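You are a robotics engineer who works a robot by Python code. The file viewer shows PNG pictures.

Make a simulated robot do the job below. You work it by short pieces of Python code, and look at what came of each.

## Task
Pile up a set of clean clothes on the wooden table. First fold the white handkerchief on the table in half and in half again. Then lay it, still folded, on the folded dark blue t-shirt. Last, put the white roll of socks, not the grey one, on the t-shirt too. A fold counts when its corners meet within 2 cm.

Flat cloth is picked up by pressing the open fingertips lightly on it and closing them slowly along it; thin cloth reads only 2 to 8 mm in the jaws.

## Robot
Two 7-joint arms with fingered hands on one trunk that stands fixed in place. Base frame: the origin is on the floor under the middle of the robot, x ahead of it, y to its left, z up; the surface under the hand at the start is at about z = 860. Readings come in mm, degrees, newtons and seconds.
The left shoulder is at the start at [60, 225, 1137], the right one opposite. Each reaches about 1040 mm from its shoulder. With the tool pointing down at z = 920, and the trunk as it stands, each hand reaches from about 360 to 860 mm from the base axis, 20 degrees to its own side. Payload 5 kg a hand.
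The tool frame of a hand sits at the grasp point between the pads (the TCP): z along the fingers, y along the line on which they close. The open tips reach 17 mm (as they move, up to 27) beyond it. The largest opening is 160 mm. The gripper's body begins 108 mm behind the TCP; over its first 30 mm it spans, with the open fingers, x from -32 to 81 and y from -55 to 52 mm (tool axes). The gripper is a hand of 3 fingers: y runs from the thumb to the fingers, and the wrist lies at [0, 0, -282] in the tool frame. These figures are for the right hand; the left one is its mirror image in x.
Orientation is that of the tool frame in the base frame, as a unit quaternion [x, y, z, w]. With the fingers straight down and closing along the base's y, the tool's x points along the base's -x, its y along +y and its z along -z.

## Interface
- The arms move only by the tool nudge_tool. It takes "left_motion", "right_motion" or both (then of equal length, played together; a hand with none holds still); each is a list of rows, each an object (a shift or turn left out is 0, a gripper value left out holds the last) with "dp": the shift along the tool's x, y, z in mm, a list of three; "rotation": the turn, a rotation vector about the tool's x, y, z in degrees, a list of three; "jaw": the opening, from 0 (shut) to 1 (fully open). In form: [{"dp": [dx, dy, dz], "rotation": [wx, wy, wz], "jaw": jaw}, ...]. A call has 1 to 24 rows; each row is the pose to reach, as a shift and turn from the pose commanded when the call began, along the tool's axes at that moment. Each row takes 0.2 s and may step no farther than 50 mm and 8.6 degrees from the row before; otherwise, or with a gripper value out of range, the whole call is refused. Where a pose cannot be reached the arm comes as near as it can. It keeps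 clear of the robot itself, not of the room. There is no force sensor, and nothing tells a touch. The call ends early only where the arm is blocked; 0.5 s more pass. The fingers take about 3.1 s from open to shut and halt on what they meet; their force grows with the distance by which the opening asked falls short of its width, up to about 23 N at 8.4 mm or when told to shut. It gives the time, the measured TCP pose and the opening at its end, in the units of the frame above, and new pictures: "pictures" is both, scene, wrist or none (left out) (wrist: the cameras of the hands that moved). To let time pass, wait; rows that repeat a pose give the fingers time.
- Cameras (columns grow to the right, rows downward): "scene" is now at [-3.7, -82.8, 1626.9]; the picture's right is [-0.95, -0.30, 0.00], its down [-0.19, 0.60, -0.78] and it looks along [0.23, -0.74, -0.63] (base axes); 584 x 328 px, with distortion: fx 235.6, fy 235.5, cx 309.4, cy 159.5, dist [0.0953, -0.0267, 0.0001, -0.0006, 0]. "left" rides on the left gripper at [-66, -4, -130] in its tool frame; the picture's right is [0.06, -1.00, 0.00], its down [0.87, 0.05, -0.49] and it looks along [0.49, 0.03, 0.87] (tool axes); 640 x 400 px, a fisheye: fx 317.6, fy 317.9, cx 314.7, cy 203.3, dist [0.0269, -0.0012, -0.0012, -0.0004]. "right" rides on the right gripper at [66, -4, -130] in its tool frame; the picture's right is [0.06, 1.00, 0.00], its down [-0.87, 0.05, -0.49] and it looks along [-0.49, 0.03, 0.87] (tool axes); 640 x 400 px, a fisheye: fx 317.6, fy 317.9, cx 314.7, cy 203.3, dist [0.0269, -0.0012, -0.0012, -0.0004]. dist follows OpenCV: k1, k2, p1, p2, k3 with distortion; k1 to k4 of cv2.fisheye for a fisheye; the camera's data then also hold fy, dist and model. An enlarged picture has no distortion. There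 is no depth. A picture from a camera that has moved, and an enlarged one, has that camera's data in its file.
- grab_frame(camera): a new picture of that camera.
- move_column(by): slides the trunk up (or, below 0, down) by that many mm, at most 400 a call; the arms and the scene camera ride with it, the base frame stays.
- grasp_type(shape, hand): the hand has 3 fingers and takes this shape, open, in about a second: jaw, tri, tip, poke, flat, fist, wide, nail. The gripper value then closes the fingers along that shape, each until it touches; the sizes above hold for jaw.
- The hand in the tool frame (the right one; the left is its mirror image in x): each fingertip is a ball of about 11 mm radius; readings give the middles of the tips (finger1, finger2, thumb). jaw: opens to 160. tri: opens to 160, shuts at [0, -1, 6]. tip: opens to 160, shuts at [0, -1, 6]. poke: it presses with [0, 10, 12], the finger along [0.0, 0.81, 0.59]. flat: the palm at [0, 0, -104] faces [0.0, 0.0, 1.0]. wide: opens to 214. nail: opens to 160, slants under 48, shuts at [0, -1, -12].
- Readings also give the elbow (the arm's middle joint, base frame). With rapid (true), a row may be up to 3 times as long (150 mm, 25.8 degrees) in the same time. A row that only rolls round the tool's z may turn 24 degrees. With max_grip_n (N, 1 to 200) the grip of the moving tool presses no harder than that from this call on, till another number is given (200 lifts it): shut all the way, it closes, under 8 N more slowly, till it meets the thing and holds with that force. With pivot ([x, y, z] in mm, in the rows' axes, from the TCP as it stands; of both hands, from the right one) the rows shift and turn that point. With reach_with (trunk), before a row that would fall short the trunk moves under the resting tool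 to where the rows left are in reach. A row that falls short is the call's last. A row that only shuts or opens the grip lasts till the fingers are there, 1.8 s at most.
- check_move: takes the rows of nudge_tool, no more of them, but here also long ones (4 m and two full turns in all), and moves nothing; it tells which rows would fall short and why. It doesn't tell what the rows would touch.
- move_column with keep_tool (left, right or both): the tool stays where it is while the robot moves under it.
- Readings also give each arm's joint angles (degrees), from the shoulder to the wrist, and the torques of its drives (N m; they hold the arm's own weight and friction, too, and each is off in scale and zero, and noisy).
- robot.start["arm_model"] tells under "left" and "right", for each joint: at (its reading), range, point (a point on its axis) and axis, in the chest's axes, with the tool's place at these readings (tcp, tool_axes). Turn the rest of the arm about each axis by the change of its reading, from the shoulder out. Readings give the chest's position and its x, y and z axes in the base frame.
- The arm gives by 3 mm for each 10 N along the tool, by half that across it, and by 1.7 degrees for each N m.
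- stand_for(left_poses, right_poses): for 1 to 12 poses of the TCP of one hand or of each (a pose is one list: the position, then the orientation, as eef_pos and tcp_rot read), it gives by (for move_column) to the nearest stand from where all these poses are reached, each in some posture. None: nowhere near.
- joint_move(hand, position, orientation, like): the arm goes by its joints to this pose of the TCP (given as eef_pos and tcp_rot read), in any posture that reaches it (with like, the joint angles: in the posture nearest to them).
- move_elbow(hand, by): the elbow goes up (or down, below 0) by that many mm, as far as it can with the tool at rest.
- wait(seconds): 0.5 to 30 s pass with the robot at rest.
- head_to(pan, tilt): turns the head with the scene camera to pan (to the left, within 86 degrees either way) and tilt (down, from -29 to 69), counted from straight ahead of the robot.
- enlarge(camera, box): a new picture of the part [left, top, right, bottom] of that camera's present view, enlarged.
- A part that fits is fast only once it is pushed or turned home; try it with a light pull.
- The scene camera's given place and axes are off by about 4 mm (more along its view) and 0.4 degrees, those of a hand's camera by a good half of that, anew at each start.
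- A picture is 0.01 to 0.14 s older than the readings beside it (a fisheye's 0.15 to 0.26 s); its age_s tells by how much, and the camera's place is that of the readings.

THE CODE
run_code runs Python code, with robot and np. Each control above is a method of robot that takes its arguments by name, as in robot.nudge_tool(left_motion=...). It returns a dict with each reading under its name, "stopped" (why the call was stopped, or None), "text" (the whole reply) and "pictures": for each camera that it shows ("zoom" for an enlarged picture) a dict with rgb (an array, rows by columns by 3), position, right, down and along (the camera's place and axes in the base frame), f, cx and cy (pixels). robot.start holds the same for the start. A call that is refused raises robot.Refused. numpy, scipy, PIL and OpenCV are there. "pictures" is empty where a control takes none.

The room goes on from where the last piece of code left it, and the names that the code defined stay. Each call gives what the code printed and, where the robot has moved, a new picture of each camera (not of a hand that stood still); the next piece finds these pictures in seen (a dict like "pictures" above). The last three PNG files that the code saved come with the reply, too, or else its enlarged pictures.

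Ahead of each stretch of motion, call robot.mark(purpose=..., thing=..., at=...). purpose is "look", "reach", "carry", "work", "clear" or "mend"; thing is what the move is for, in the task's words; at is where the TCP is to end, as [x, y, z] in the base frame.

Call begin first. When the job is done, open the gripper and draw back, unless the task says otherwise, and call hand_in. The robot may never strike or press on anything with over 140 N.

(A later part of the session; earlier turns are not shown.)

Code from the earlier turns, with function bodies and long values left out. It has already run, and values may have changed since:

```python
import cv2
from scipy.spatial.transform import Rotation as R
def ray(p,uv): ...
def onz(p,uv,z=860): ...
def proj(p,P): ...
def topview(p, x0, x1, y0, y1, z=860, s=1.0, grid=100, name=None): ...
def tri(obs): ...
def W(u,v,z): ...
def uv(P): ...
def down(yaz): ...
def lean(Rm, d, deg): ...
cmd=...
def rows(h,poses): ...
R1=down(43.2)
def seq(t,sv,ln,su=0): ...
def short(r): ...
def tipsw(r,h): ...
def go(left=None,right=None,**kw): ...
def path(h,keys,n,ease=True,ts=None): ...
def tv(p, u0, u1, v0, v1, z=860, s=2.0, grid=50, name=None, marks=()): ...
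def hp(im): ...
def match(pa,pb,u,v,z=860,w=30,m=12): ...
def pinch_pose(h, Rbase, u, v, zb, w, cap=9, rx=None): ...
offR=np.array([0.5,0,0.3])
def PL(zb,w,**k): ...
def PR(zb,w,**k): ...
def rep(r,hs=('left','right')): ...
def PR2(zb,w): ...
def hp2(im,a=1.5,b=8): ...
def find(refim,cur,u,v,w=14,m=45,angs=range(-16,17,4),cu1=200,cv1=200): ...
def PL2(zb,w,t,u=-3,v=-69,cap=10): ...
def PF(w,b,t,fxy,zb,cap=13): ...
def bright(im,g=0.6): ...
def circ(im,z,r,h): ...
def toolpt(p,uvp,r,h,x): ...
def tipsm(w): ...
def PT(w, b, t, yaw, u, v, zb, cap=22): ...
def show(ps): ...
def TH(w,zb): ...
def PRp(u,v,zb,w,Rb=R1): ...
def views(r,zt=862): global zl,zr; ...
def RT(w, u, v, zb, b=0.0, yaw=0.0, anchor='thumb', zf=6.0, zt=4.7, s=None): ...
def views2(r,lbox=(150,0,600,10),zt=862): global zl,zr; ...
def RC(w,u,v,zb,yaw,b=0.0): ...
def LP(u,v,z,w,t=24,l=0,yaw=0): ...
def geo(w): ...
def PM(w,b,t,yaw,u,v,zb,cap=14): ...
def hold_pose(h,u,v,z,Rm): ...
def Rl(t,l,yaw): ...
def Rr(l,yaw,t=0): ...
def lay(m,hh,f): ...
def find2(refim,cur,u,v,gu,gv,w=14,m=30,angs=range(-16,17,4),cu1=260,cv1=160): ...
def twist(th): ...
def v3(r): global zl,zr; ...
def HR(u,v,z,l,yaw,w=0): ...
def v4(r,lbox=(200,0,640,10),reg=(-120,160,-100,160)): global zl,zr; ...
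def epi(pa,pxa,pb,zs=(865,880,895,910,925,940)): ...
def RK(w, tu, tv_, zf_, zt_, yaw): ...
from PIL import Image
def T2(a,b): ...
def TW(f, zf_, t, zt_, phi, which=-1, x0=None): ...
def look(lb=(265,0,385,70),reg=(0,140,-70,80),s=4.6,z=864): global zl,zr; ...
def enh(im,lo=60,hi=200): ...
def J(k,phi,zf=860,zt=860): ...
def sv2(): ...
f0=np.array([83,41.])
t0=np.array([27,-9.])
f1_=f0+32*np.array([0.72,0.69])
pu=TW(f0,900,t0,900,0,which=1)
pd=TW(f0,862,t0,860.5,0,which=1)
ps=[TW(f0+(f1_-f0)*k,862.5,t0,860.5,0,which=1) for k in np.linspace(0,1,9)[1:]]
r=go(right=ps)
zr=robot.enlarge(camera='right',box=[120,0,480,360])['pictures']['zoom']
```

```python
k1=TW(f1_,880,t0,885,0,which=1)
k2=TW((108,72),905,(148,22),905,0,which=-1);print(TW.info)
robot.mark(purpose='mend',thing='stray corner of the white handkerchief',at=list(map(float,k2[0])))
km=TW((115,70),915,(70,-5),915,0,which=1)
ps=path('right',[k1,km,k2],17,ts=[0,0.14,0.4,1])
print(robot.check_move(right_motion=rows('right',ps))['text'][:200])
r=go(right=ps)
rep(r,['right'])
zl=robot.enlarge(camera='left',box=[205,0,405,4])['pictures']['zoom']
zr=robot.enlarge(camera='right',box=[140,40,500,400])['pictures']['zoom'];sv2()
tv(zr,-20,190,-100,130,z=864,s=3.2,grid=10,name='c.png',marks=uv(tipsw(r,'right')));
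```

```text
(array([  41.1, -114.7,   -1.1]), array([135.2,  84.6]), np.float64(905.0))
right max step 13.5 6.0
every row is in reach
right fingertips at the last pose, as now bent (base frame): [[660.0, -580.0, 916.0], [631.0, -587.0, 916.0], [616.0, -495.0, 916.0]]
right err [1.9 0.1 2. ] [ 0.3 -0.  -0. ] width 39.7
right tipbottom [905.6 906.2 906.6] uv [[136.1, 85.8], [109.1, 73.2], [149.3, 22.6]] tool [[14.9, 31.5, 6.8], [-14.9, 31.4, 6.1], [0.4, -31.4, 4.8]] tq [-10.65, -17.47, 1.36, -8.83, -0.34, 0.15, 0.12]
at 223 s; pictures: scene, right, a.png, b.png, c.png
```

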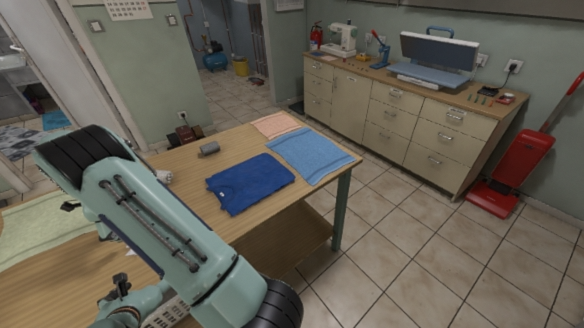

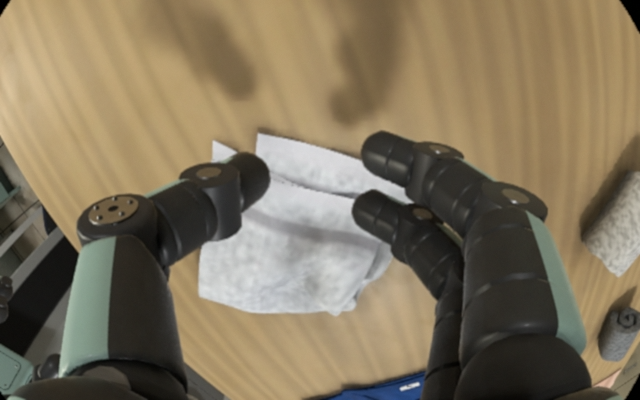

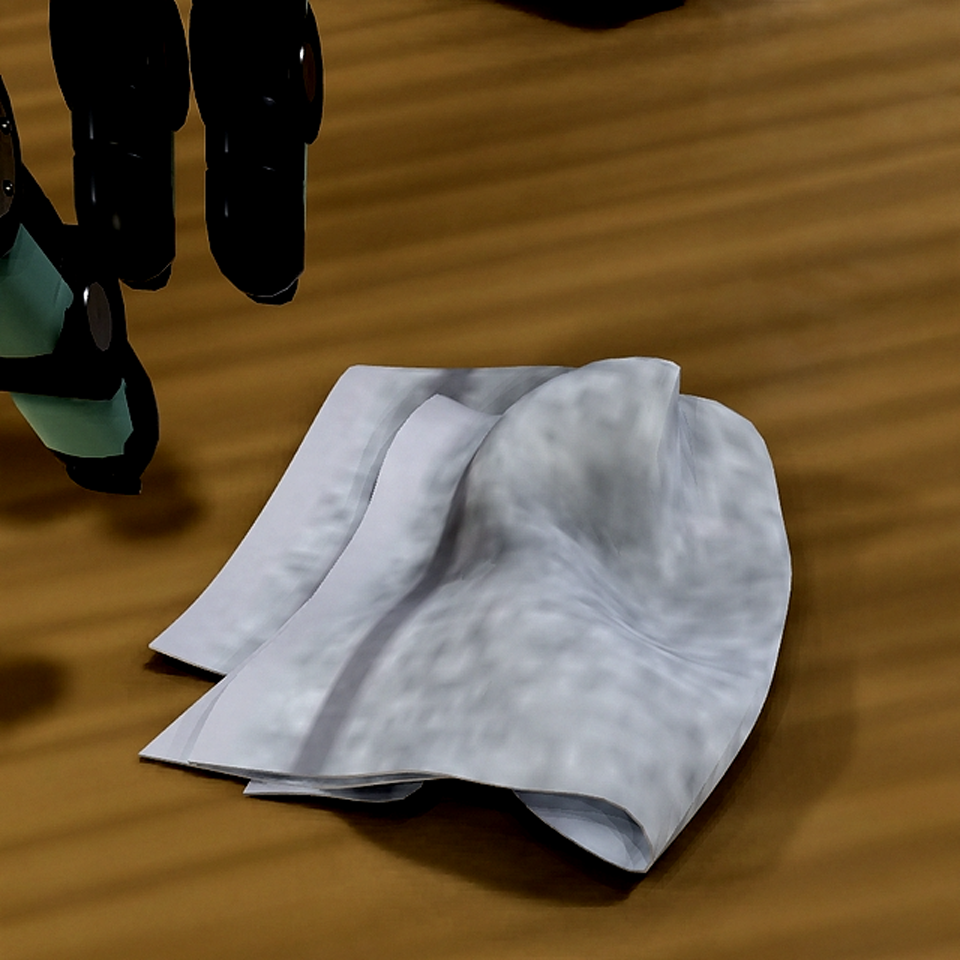

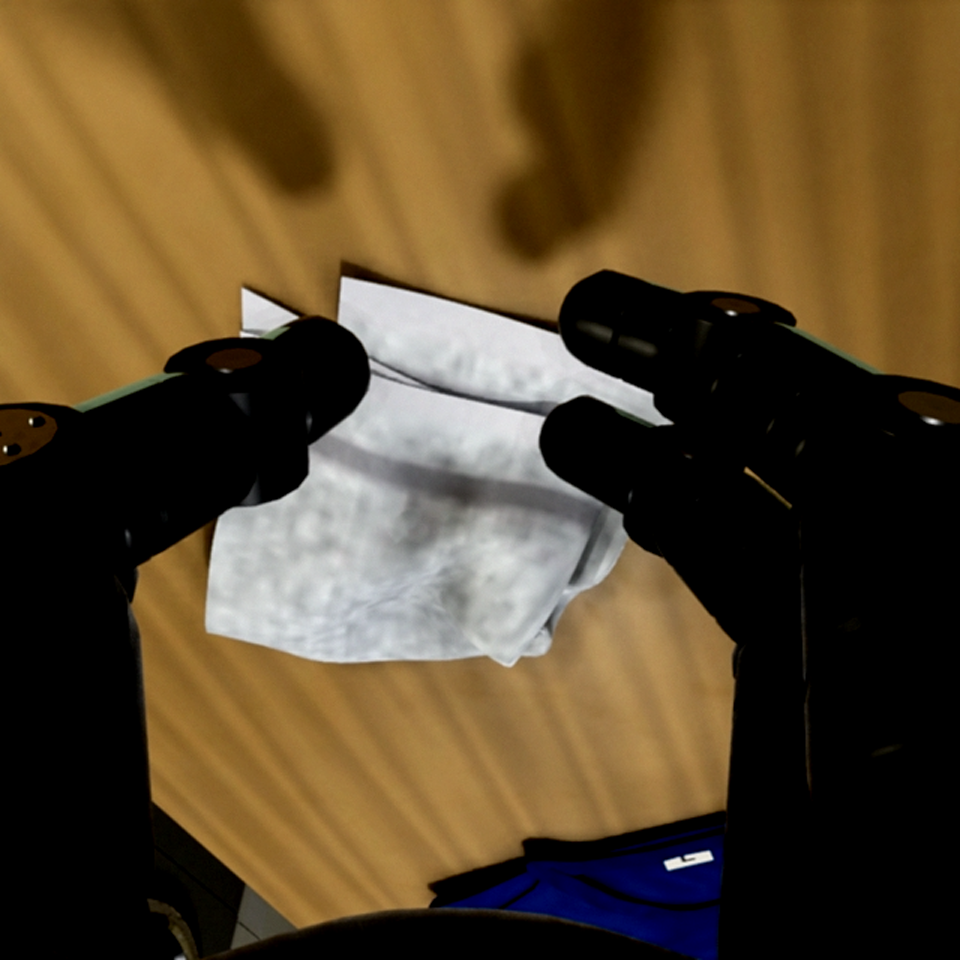

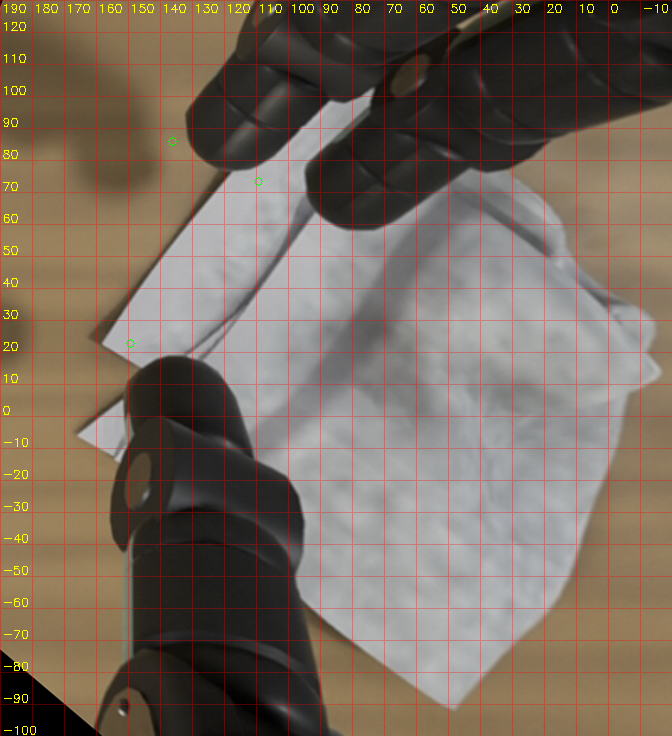

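```python
fB=np.array([102,75.]);tB=np.array([146,27.])
tE=fB+23.5*np.array([np.cos(np.radians(-32)),np.sin(np.radians(-32))])
pu=TW(fB,878,tB,878,4);pd=TW(fB,859.8,tB,859.5,4);print(TW.info)
robot.mark(purpose='mend',thing='stray corner of the white handkerchief',at=list(map(float,TW(fB,860,tE,860,4)[0])))
ps=path('right',[pu,pd],7,ts=[0,0.5,1])
cl=[TW(fB,859.8,tB+(tE-tB)*k,859.5,4) for k in np.linspace(0,1,12)[1:]]
print([round(p[2]*160,1) for p in cl],TW.info)
cl[-1]=(cl[-1][0],cl[-1][1],0.0)
r=go(right=ps+cl[:7],max_grip_n=12)
rep(r,['right'])
zl=robot.enlarge(camera='left',box=[205,0,405,4])['pictures']['zoom']
zr=robot.enlarge(camera='right',box=[140,40,500,400])['pictures']['zoom']
Image.fromarray(zl['rgb']).save('a.png');Image.fromarray(zr['rgb']).save('b.png')
```

```text
(array([  42.1, -118.9,   -2.3]), array([128.2,  89.4]), np.float64(861.9))
right max step 9.2 2.1
[np.float64(38.8), np.float64(36.0), np.float64(33.1), np.float64(30.3), np.float64(27.5), np.float64(24.9), np.float64(22.2), np.float64(19.6), np.float64(14.6), np.float64(8.4), np.float64(0.0)] (array([   0. , -108.4,  -12.2]), array([130.5,  84. ]), np.float64(861.8))
right err [0.9 1.5 3.4] [ 0.2 -0.1 -0.2] width 20.2
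right tipbottom [864.9 863.3 862.5] uv [[130.3, 85.4], [102.5, 75.2], [131.0, 49.4]] tool [[14.4, 16.4, 4.7], [-15.2, 18.9, 4.4], [-0.3, -16.6, 3.3]] tq [-7.14, -15.39, 0.23, -5.35, -0.83, 0.24, 0.06]
at 226 s; pictures: scene, right, a.png, b.png
```

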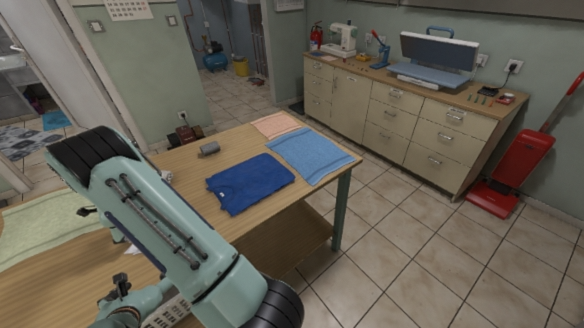

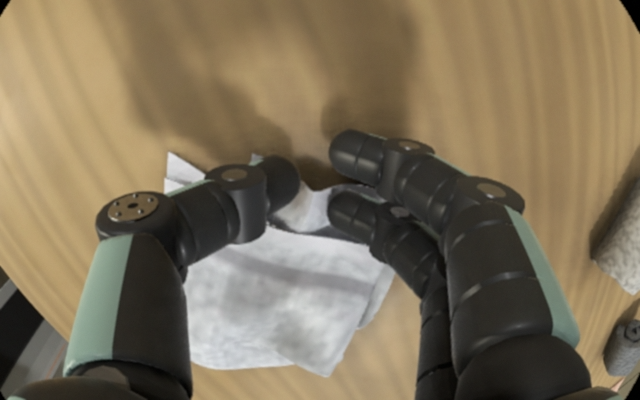

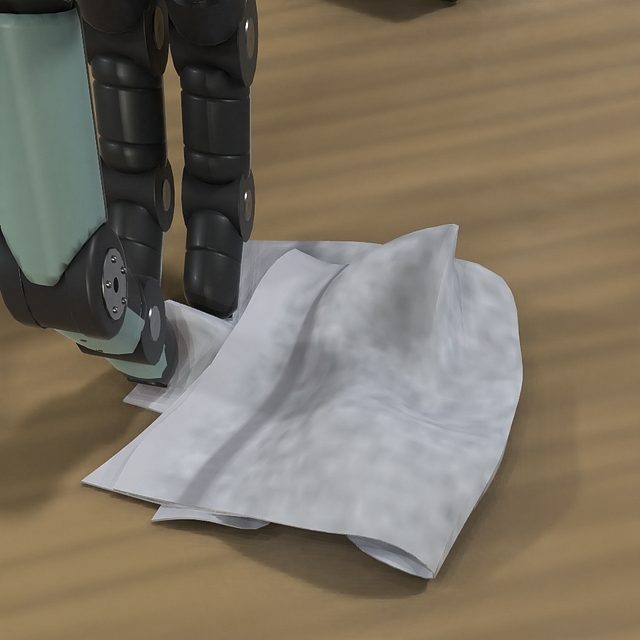

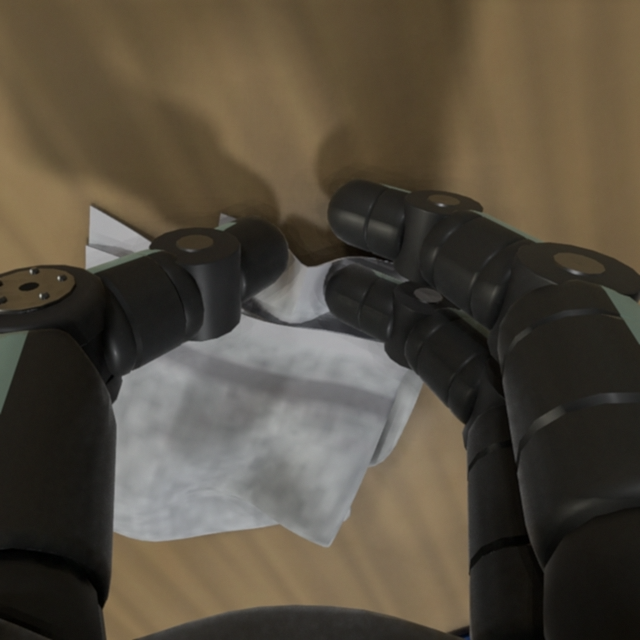

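```python
def FA(f,zf_,w,Rm,which=-1,jaw=None):
    s,zf,zt=geo(w)
    return (W(f[0],f[1],zf_+11)-Rm.apply([15*which,s/2,zf])-offR,Rm,w/160 if jaw is None else jaw)
Rm=cl[7][1]
ps=[FA(fB,860,17,Rm),FA(fB,860,12,Rm),FA(fB,860,7,Rm),FA(fB,860,2,Rm),FA(fB,860.3,0,Rm),FA(fB,860.5,0,Rm),FA(fB,861,0,Rm)]
r=go(right=ps,max_grip_n=12)
rep(r,['right'])
ps=path('right',[FA(fB+[-2,2],885,0,Rm)],4)
r=go(right=ps)
rep(r,['right'])
zl=robot.enlarge(camera='left',box=[205,0,405,4])['pictures']['zoom']
zr=robot.enlarge(camera='right',box=[140,40,500,400])['pictures']['zoom']
Image.fromarray(zl['rgb']).save('a.png');Image.fromarray(zr['rgb']).save('b.png')
```

```text
right err [-0.2  0.   1.3] [0.1 0.2 0.1] width 5.6
right tipbottom [864.6 862.6 862.9] uv [[130.2, 83.1], [100.9, 74.3], [122.0, 65.1]] tool [[14.9, 5.5, 3.1], [-15.6, 9.1, 3.5], [0.1, -7.7, 2.6]] tq [-10.36, -16.9, 1.75, -7.6, -0.19, 0.13, 0.08]
right max step 7.5 0.0
right err [-0.   0.7  1. ] [0.1 0.1 0.2] width 0.2
right tipbottom [887.6 884.9 887.8] uv [[129.5, 83.8], [101.0, 75.4], [120.0, 67.7]] tool [[15.0, 4.4, 3.8], [-14.6, 7.9, 4.8], [0.0, -6.4, 1.5]] tq [-9.53, -18.05, 1.69, -8.66, -0.4, -0.05, 0.04]
at 231 s; pictures: scene, right, a.png, b.png
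```

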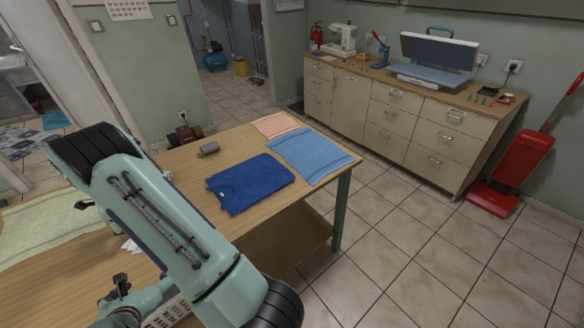

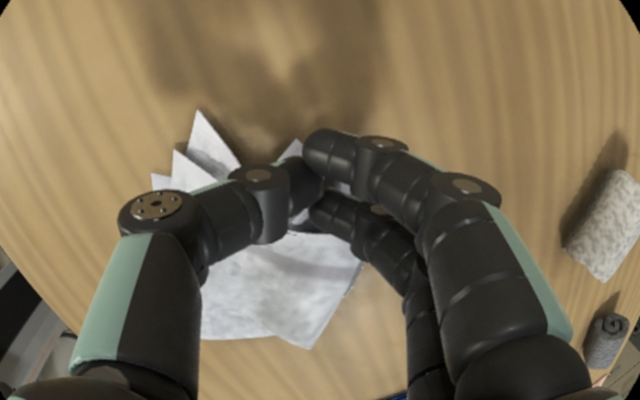

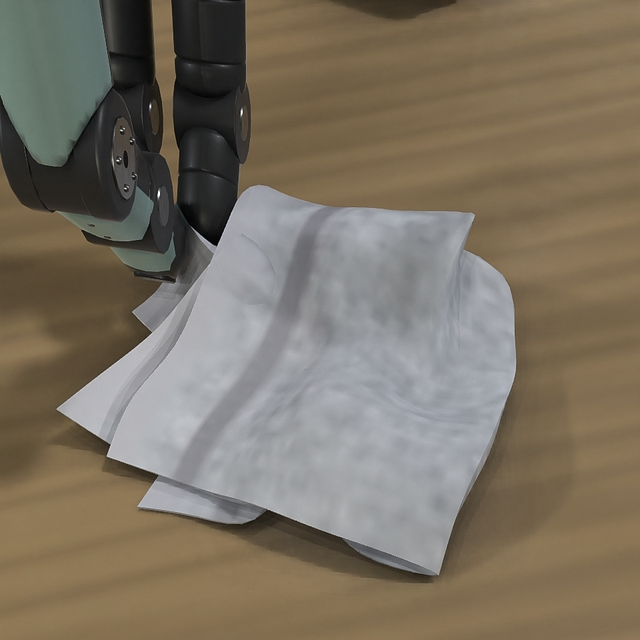

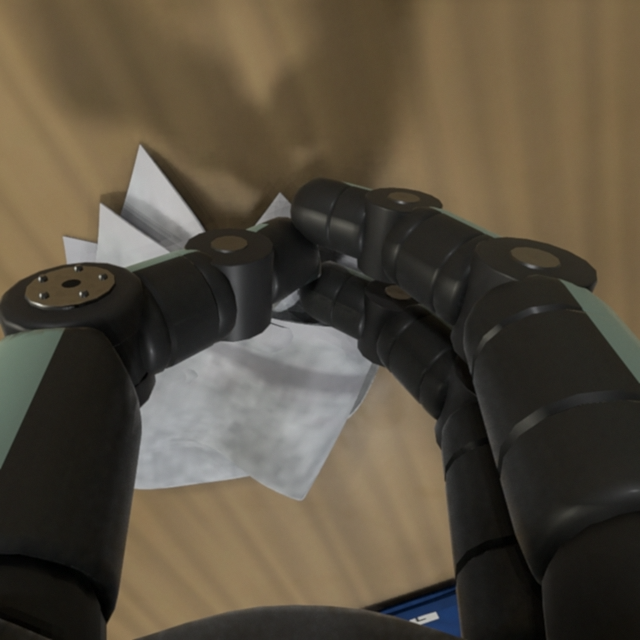

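```python
print(np.degrees((cmd['right'][1]*R1.inv()).as_rotvec()))
robot.mark(purpose='work',thing='fold the white handkerchief (re-lay the stray corner)',at=list(map(float,HR(108,45,935,0,-128)[0])))
ps=path('right',[HR(110,62,915,0,-118),HR(106,45,935,0,-128)],8)
r=go(right=ps)
rep(r,['right'])
zl=robot.enlarge(camera='left',box=[205,0,415,4])['pictures']['zoom']
zr=robot.enlarge(camera='right',box=[140,40,500,400])['pictures']['zoom']
Image.fromarray(zl['rgb']).save('a.png');Image.fromarray(zr['rgb']).save('b.png')
```

```text
[   2.98244667   -7.73265663 -113.55044727]
right max step 8.1 3.0
right err [0.8 0.9 0.9] [ 0.1 -0.3  0.3] width 0.0
right tipbottom [924.4 923.2 926.6] uv [[116.0, 57.2], [90.5, 41.9], [110.8, 39.5]] tool [[15.0, 4.4, 3.8], [-14.6, 7.9, 4.8], [0.0, -6.4, 1.5]] tq [-9.99, -16.4, 0.59, -8.77, -0.3, 0.39, 0.19]
at 234 s; pictures: scene, right, a.png, b.png
```

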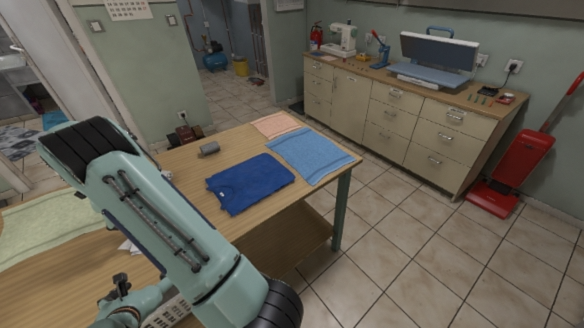

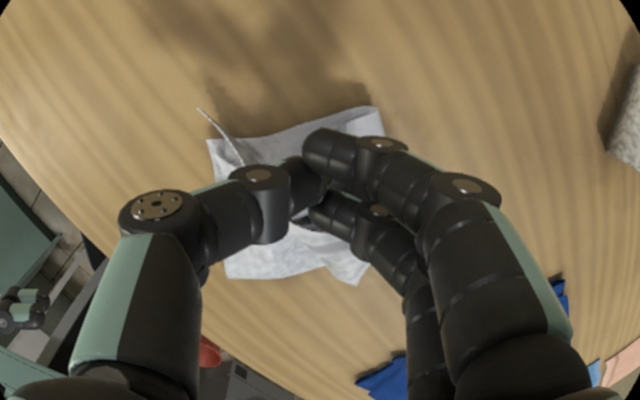

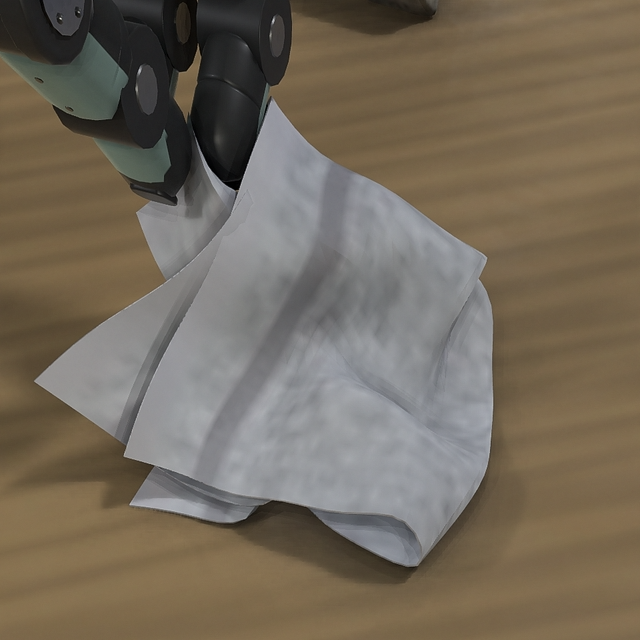

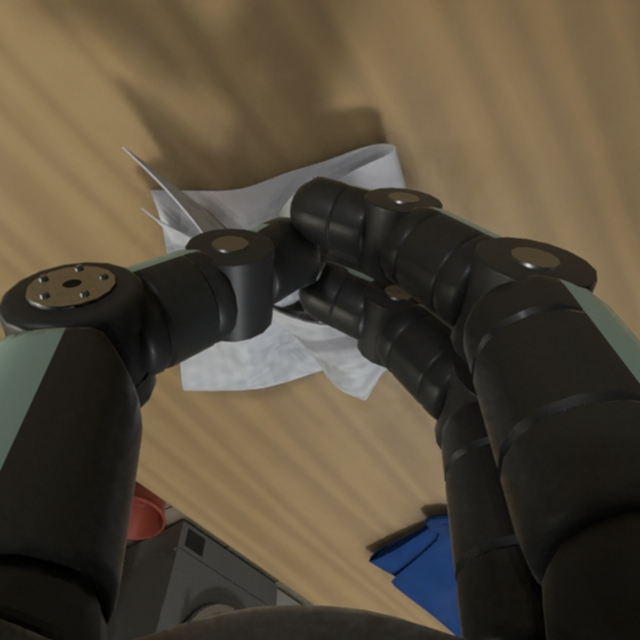

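```python
zr2=robot.enlarge(camera='right',box=[290,70,410,190])['pictures']['zoom']
Image.fromarray(enh(zr2['rgb'],40,190)).save('a.png')
tv(zr,-20,190,-100,130,z=862,s=3.2,grid=10,name='c.png',marks=uv(tipsw(r,'right')));print(uv(zr['position']),zr['position'][2])
```

```text
[161.   82.3] 1068.7
at 237 s; pictures: a.png, c.png
```

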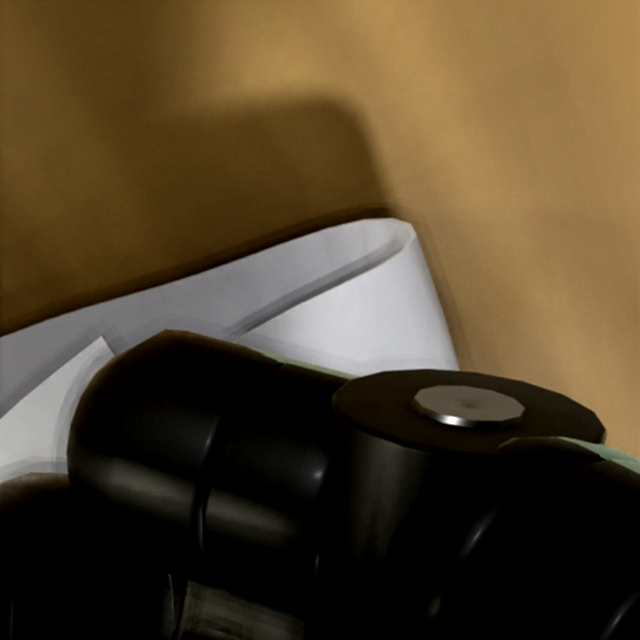

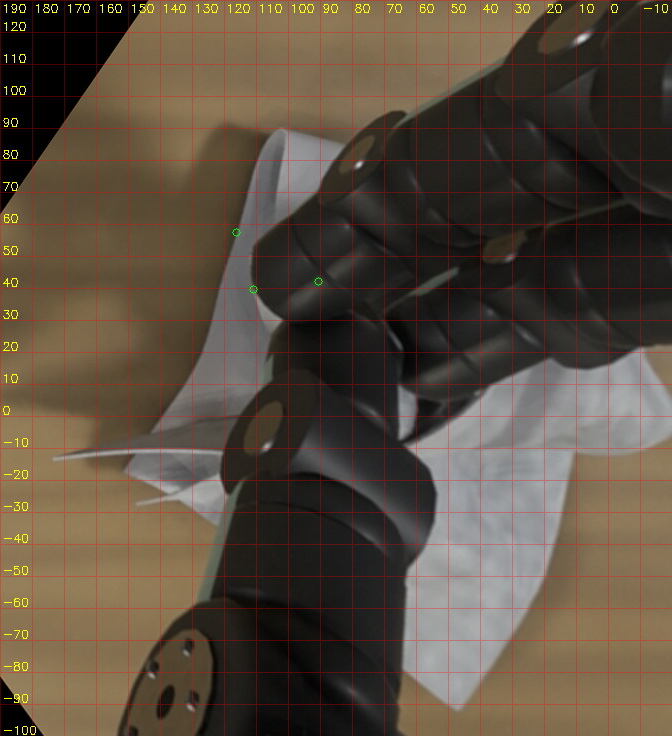

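```python
robot.mark(purpose='work',thing='fold the white handkerchief (re-lay the stray corner)',at=list(map(float,HR(118,22,882,0,-112)[0])))
ps=path('right',[HR(113,30,912,0,-122),HR(118,22,886,0,-114)],8)
r=go(right=ps)
rep(r,['right'])
zl=robot.enlarge(camera='left',box=[205,0,415,4])['pictures']['zoom']
zr=robot.enlarge(camera='right',box=[140,40,500,400])['pictures']['zoom']
Image.fromarray(zl['rgb']).save('a.png');Image.fromarray(zr['rgb']).save('b.png')
tv(zr,-20,190,-100,130,z=863,s=3.2,grid=10,name='c.png',marks=uv(tipsw(r,'right')));
```

```text
right max step 9.5 2.3
right err [ 1.3 -0.4  0.1] [0.1 0.1 0. ] width 0.0
right tipbottom [874.5 873.5 876.8] uv [[130.2, 33.0], [101.8, 24.1], [120.9, 17.0]] tool [[15.0, 4.4, 3.8], [-14.6, 7.9, 4.8], [0.0, -6.4, 1.5]] tq [-10.73, -17.44, 2.26, -8.08, -0.14, 0.25, 0.09]
at 240 s; pictures: scene, right, a.png, b.png, c.png
```

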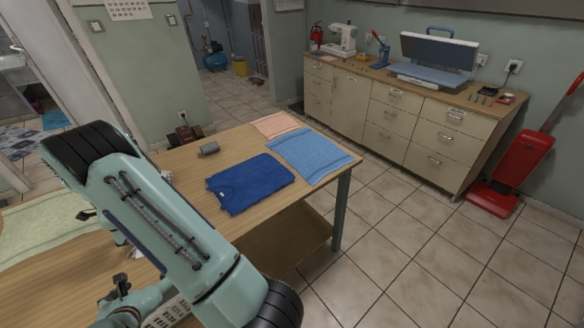

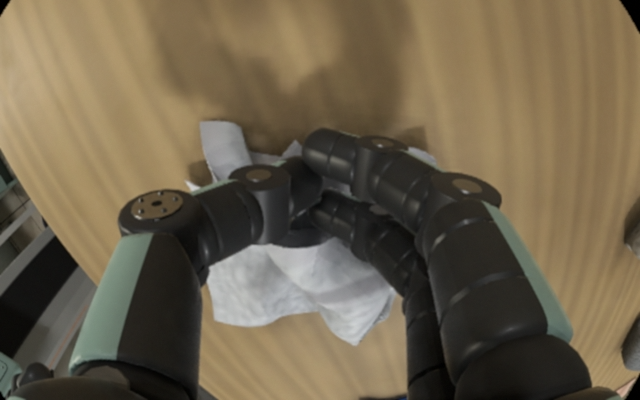

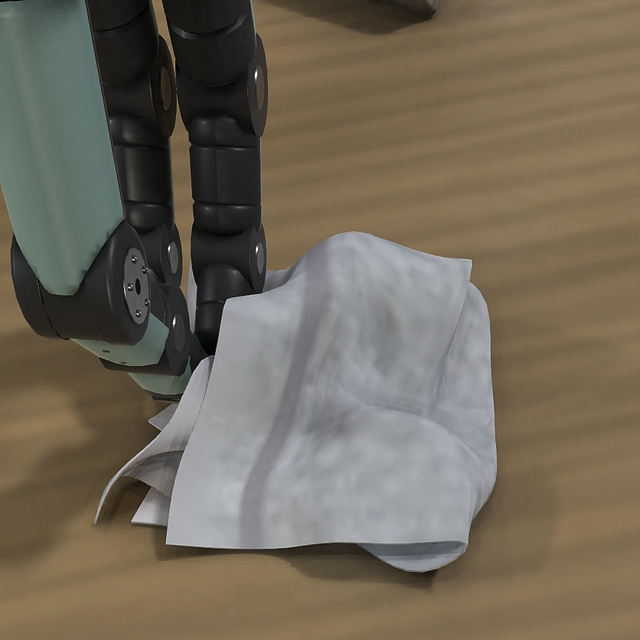

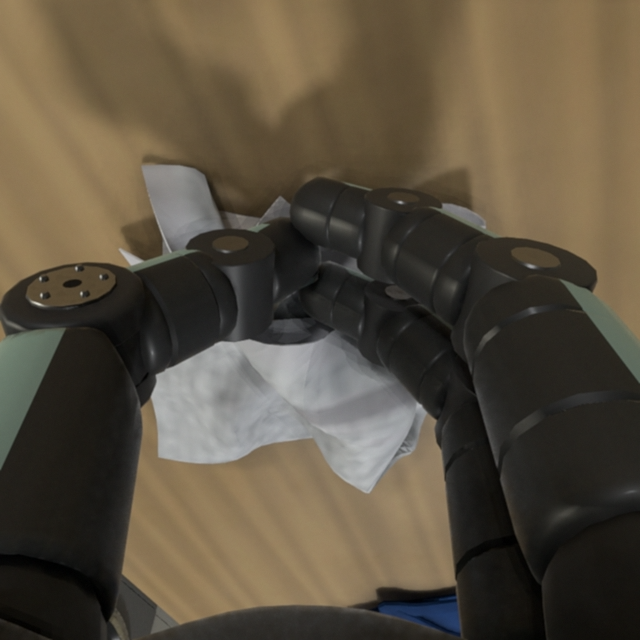

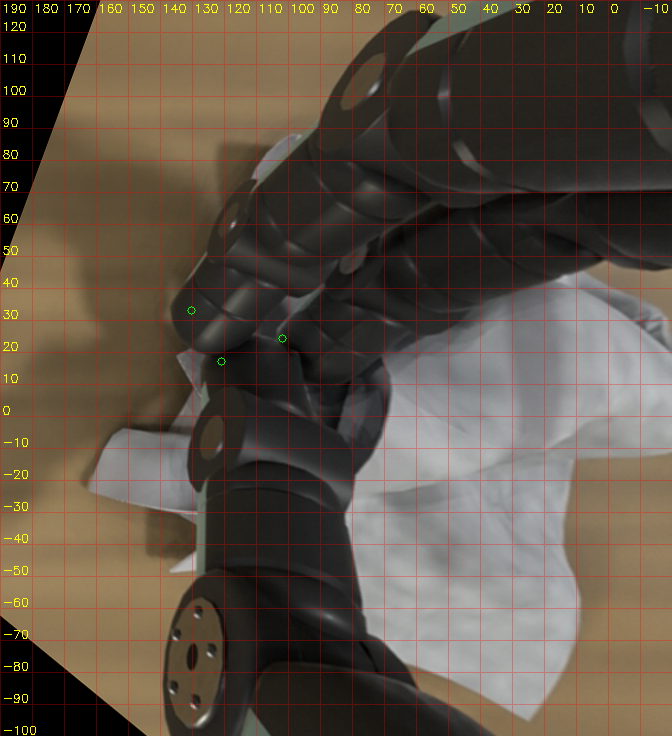

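```python
for nm,a,b in [('A',(94,524),(142,165)),('D',(166,545),(119,251)),('B',(148,420),(281,197))]:
    print(nm,T2(a,b))
for nm,px in [('C',(131,522)),('A',(94,524)),('D',(166,545)),('F',(420,572))]:
    print(nm,[np.ravel(uv(onz(zl,px,z))).tolist() for z in (862,870,880)])
```

```text
A ([162.5, -23.6], np.float64(861.5), [0.3, 0.3])
D ([137.6, -46.5], np.float64(867.3), [0.5, 0.5])
B ([135.6, 19.3], np.float64(864.7), [0.8, 0.8])
C [[149.4, -26.8], [148.3, -36.0], [146.8, -47.4]]
A [[162.7, -24.2], [161.0, -33.4], [159.0, -44.9]]
D [[138.6, -40.9], [137.8, -49.5], [136.8, -60.3]]
F [[54.9, -76.1], [57.2, -83.4], [60.0, -92.5]]
at 240 s; pictures: none, as the robot has not moved
```

```python
robot.mark(purpose='clear',thing='white handkerchief',at=list(map(float,HR(130,5,930,0,-105)[0])))
ps=[HR(120,19,886,0,-114,w=8),HR(122,16,888,0,-114,w=18),HR(124,12,891,0,-113,w=28),HR(127,9,897,0,-112,w=38),HR(131,6,908,0,-110,w=46),HR(135,3,922,0,-107,w=54),HR(138,0,932,0,-104,w=60),HR(139,-1,936,0,-102,w=64)]
r=go(right=ps)
rep(r,['right'])
zl=robot.enlarge(camera='left',box=[205,0,415,4])['pictures']['zoom']
zr=robot.enlarge(camera='right',box=[140,40,500,400])['pictures']['zoom'];sv2()
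tv(zr,-20,190,-100,130,z=863,s=3.2,grid=10,name='c.png',marks=uv(tipsw(r,'right')));
```

```text
right err [ 1.   0.3 -0.3] [-0.2 -0.3 -0.1] width 46.0
right tipbottom [921.5 921.2 922.8] uv [[147.4, 35.1], [117.8, 28.0], [147.1, -35.3]] tool [[15.3, 33.5, 6.6], [-15.2, 32.8, 6.8], [0.2, -35.3, 4.9]] tq [-9.57, -15.5, 2.02, -8.89, -0.21, 0.34, 0.11]
at 243 s; pictures: scene, right, a.png, b.png, c.png
```

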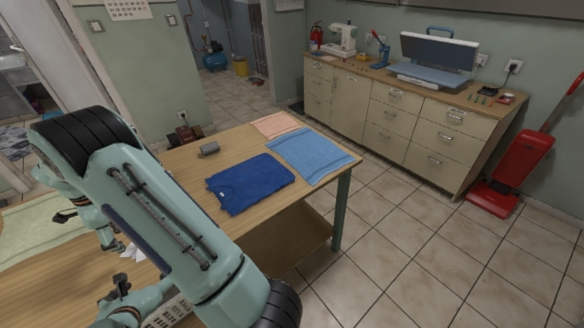

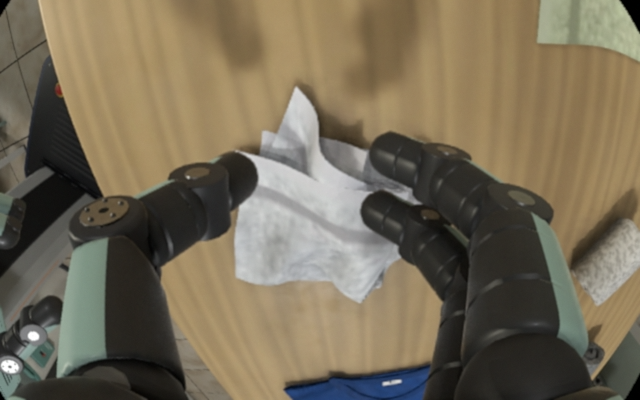

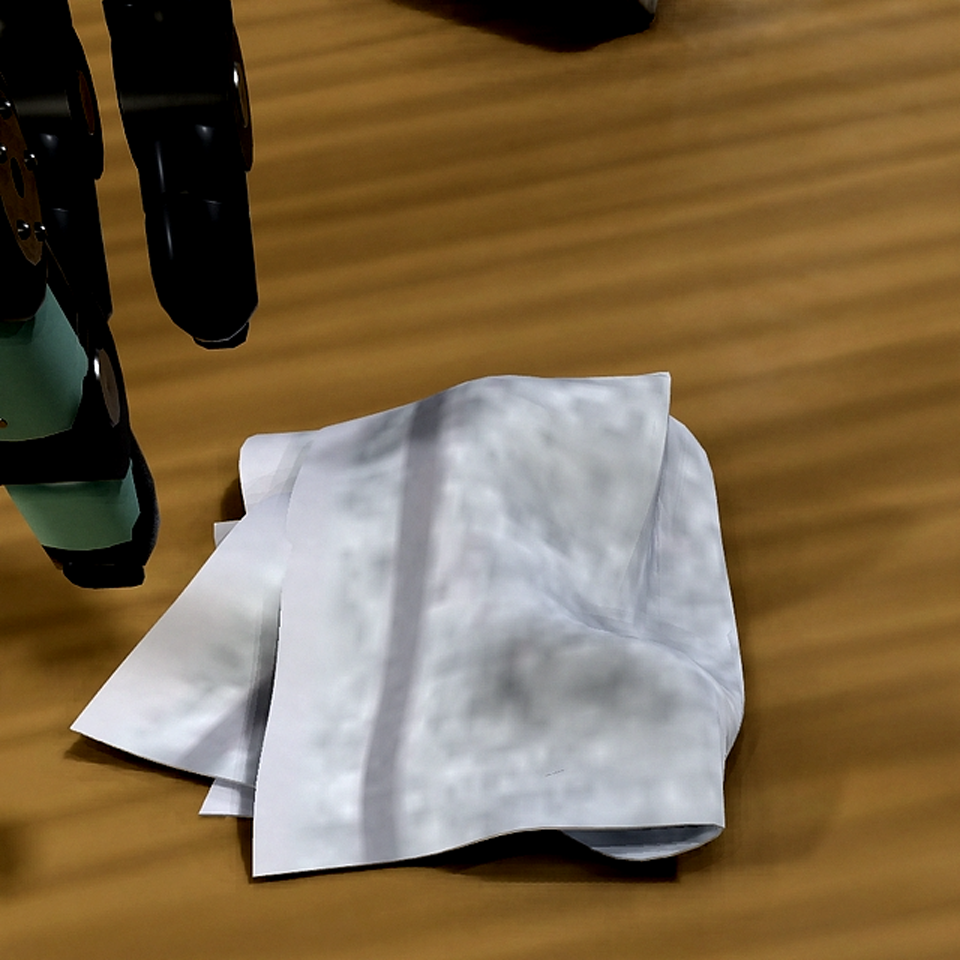

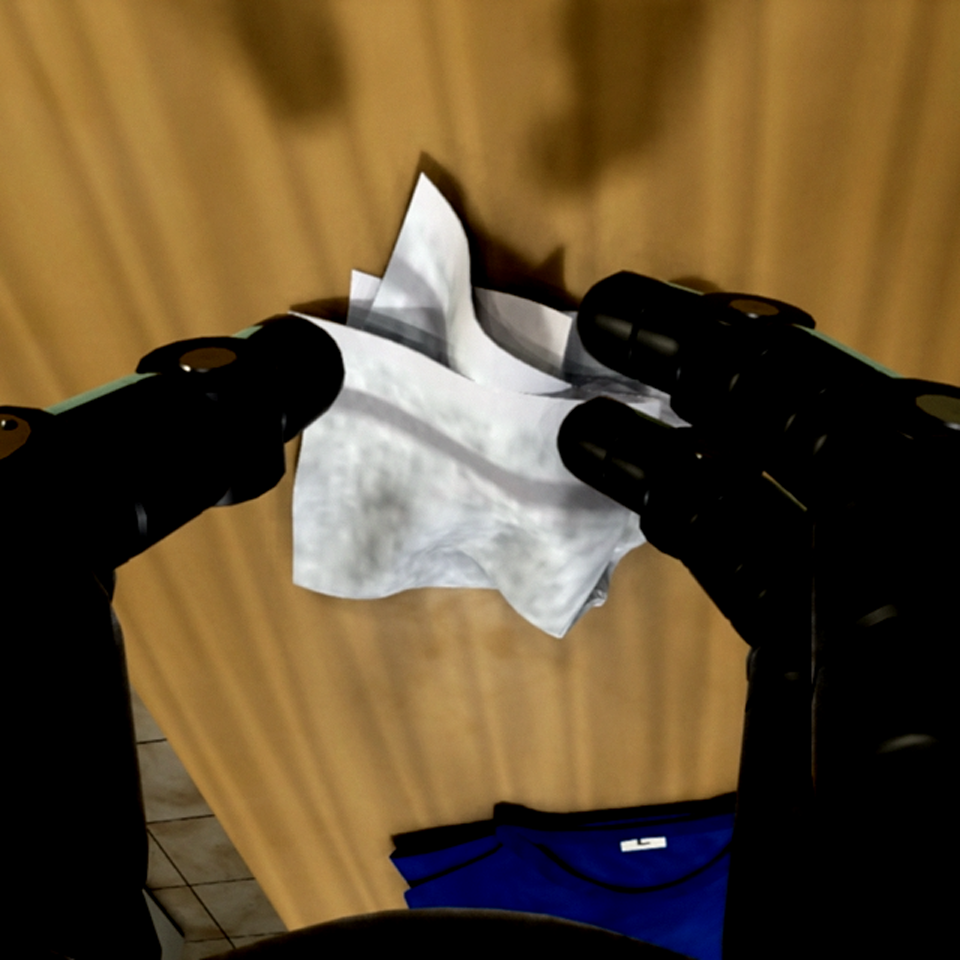

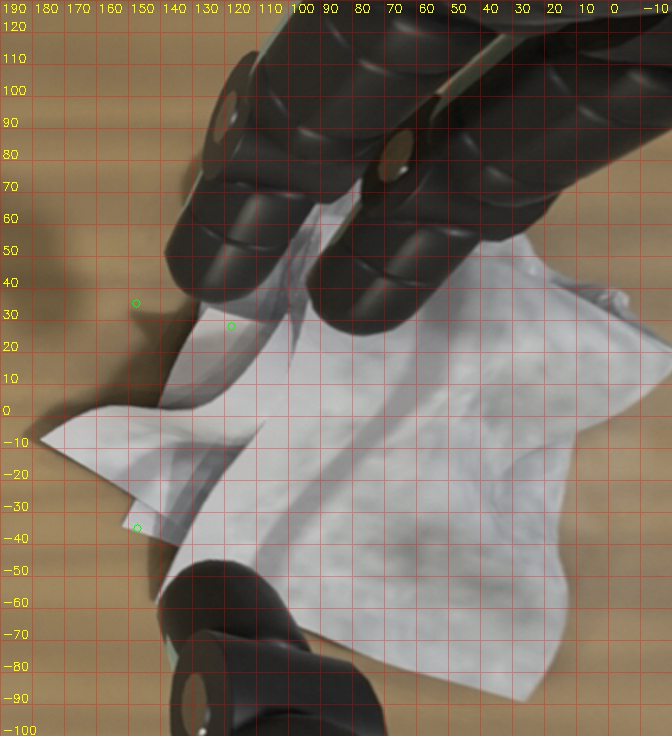

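```python
zl=robot.enlarge(camera='left',box=[220,0,330,4])['pictures']['zoom']
zr=robot.enlarge(camera='right',box=[250,90,410,250])['pictures']['zoom']
Image.fromarray(cv2.resize(enh(zl['rgb'],30,200),None,fx=1.4,fy=1.4,interpolation=cv2.INTER_CUBIC)).save('a.png');Image.fromarray(cv2.resize(enh(zr['rgb'],30,200),None,fx=1.4,fy=1.4,interpolation=cv2.INTER_CUBIC)).save('b.png')
```

```text
at 243 s; pictures: a.png, b.png
```

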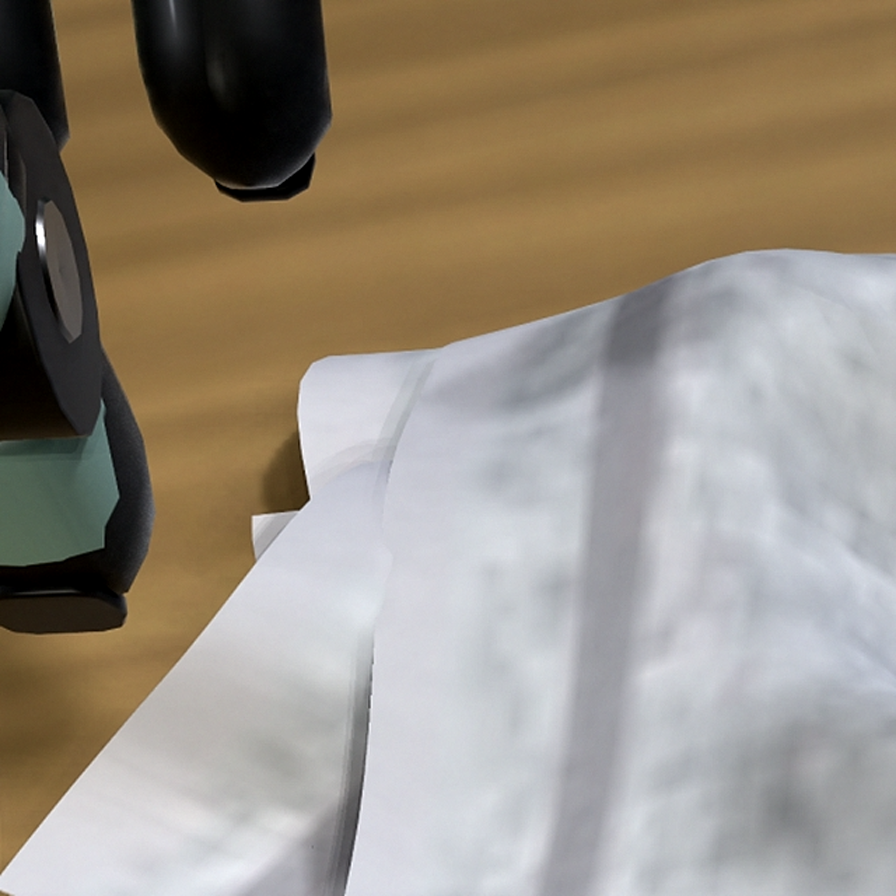

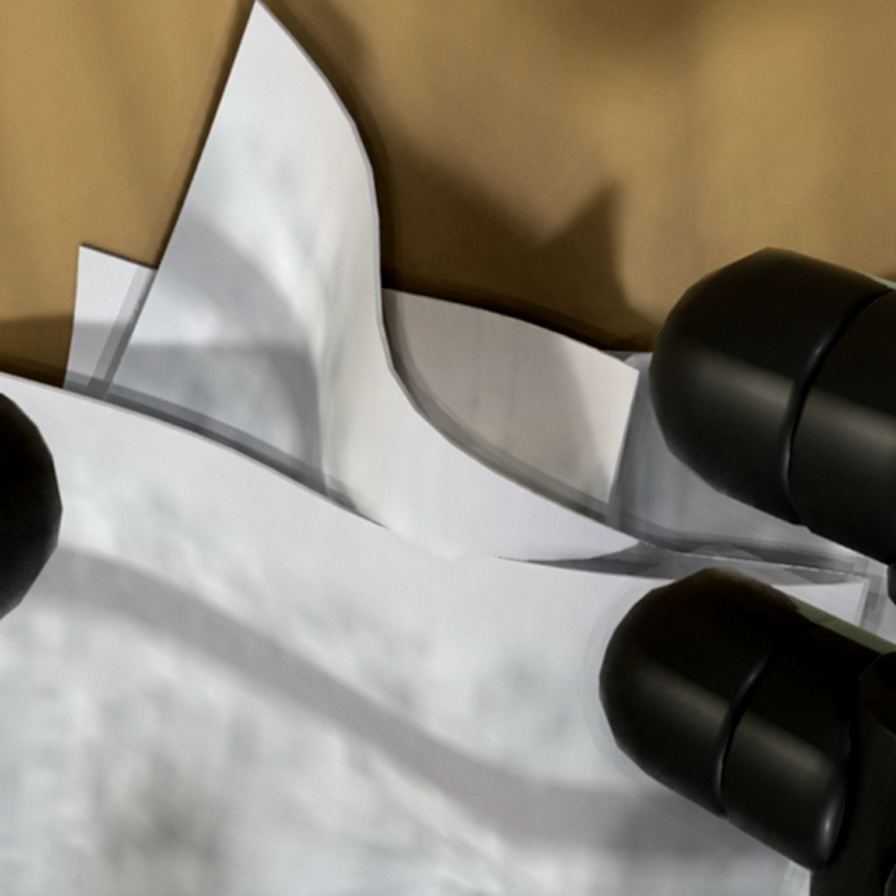

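```python
def curve3(pa,ptsa,pb,ptsb):
    # for points of a curve in picture a, the best-meeting point on the polyline in picture b
    B_=np.array(ptsb,float);t=np.linspace(0,len(B_)-1,300)
    D_=np.stack([np.interp(t,np.arange(len(B_)),B_[:,i]) for i in (0,1)],1)
    for q in ptsa:
        res=[tri([(pa,q),(pb,d)]) for d in D_]
        i=int(np.argmin([e[1][0] for e in res]));X=res[i][0]
        print(np.round(q),np.ravel(uv(X)),X[2],res[i][1],round(t[i],2))
curve3(zr,np.array([(258,2),(310,65),(355,125),(378,200),(380,280),(385,350),(420,412),(520,485)])/1.4,zl,np.array([(0,875),(180,660),(305,505),(345,470),(385,460)])/1.4)
print('Btip',T2(np.array([252,517])/1.4,np.array([638,370])/1.4))
```

```text
[184.   1.] [176.4  -6.3] 867.5 [1.3, 1.3] 0.0
[221.  46.] [170.1  -1.8] 868.8 [0.0, 0.0] 0.17
[254.  89.] [163.2   2.4] 871.3 [0.0, 0.0] 0.4
[270. 143.] [155.5   3.8] 876.1 [0.1, 0.1] 0.64
[271. 200.] [147.8   3. ] 882.4 [0.0, 0.0] 0.88
[275. 250.] [141.3   2.5] 887.6 [0.0, 0.0] 1.14
[300. 294.] [134.6   5.6] 890.9 [0.1, 0.1] 1.47
[371. 346.] [124.4  15.8] 892.3 [0.0, 0.0] 1.99
Btip ([132.1, 31.7], np.float64(881.9), [0.2, 0.2])
at 243 s; pictures: none, as the robot has not moved
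```

```python
tA=np.array([149,-21.]);fs=np.array([164,28.]);fe=np.array([156,1.5])
ph=16
pu=TW(fs,885,tA,885,ph);pd=TW(fs,863,tA,861,ph);print(TW.info)
robot.mark(purpose='mend',thing='upper half of the white handkerchief',at=list(map(float,TW(fe,863,tA,861,ph)[0])))
ps=path('right',[pu,pd],10,ts=[0,0.6,1])
cl=[TW(fs+(fe-fs)*k,863,tA,861,ph) for k in np.linspace(0,1,8)[1:]]
print([round(p[2]*160,1) for p in cl],TW.info)
r=go(right=ps+cl[:4],max_grip_n=12)
rep(r,['right'])
zl=robot.enlarge(camera='left',box=[205,0,375,4])['pictures']['zoom']
zr=robot.enlarge(camera='right',box=[200,60,440,300])['pictures']['zoom']
Image.fromarray(zl['rgb']).save('a.png');Image.fromarray(zr['rgb']).save('b.png')
```

```text
(array([ 31.5, -56.6,  -8.8]), array([187.4,  11.1]), np.float64(871.2))
right max step 9.1 10.8
[np.float64(28.5), np.float64(25.8), np.float64(23.0), np.float64(20.2), np.float64(15.7), np.float64(9.6), np.float64(0.0)] (array([  0. , -36.2, -26.3]), array([170.1, -23.9]), np.float64(870.4))
Traceback (most recent call last):
  File "code126", line 8, in <module>
    r=go(right=ps+cl[:4],max_grip_n=12)
  File "code8", line 12, in go
    r=robot.nudge_tool(**a,**kw)
Refused: row 3 steps farther than a row can; nothing moved
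at 243 s; pictures: scene
```

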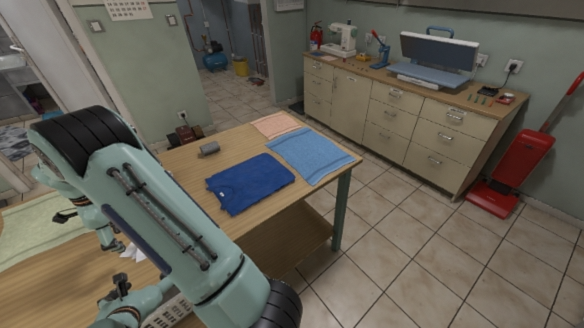

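```python
def TA(t,zt_,w,Rm,jaw=None):
    s,zf,zt=geo(w)
    return (W(t[0],t[1],zt_+11)-Rm.apply([0.4,-s/2,zt])-offR,Rm,w/160 if jaw is None else jaw)
def RM(yaw,a=0,phi=0):
    return R.from_rotvec([0,0,np.radians(yaw)])*R1*R.from_rotvec([np.radians(a),0,0])*R.from_rotvec([0,np.radians(phi),0])
def tipsof(p):
    s,zf,zt=geo(p[2]*160)
    T_=p[0]+offR+p[1].apply([[15,s/2,zf],[-15,s/2,zf],[0.4,-s/2,zt]])
    return uv(T_).tolist(),(T_[:,2]-11).round(1).tolist()
ws=[34,30,26,22,17,12,6,0]
cl=[TA(tA,861,w,RM(np.interp(w,[0,34],[-44,-58]),np.interp(w,[0,34],[-8,-4]),7)) for w in ws]
for p in cl[::2]+[cl[-1]]: print(tipsof(p))
pu=TA(tA,885,34,cl[0][1])
ps=path('right',[pu,cl[0]],13,ts=[0,0.65,1])
r=go(right=ps+cl[1:4],max_grip_n=12)
rep(r,['right'])
zl=robot.enlarge(camera='left',box=[205,0,375,4])['pictures']['zoom']
zr=robot.enlarge(camera='right',box=[200,60,440,300])['pictures']['zoom']
Image.fromarray(zl['rgb']).save('a.png');Image.fromarray(zr['rgb']).save('b.png')
```

```text
([[189.2, 15.6], [164.0, 31.6], [149.0, -21.0]], [865.1, 861.5, 861.0])
([[184.5, 3.8], [160.4, 21.2], [149.0, -21.0]], [864.8, 861.2, 861.0])
([[178.2, -8.3], [155.3, 10.8], [149.0, -21.0]], [863.9, 860.3, 861.0])
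([[174.1, -16.0], [152.8, 4.8], [149.0, -21.0]], [863.2, 859.6, 861.0])
([[172.2, -19.2], [151.9, 2.6], [149.0, -21.0]], [862.8, 859.2, 861.0])
right max step 6.8 7.0
right err [-0.8  0.   4.3] [ 0.3  0.2 -0.3] width 23.8
right tipbottom [867.7 864.1 863.2] uv [[184.1, 0.7], [160.3, 18.5], [144.9, -24.3]] tool [[15.5, 22.4, 5.9], [-14.4, 22.2, 5.8], [-1.0, -21.3, 4.4]] tq [-7.47, -14.71, 3.05, -6.13, -0.26, -0.63, 0.03]
at 247 s; pictures: scene, right, a.png, b.png
```

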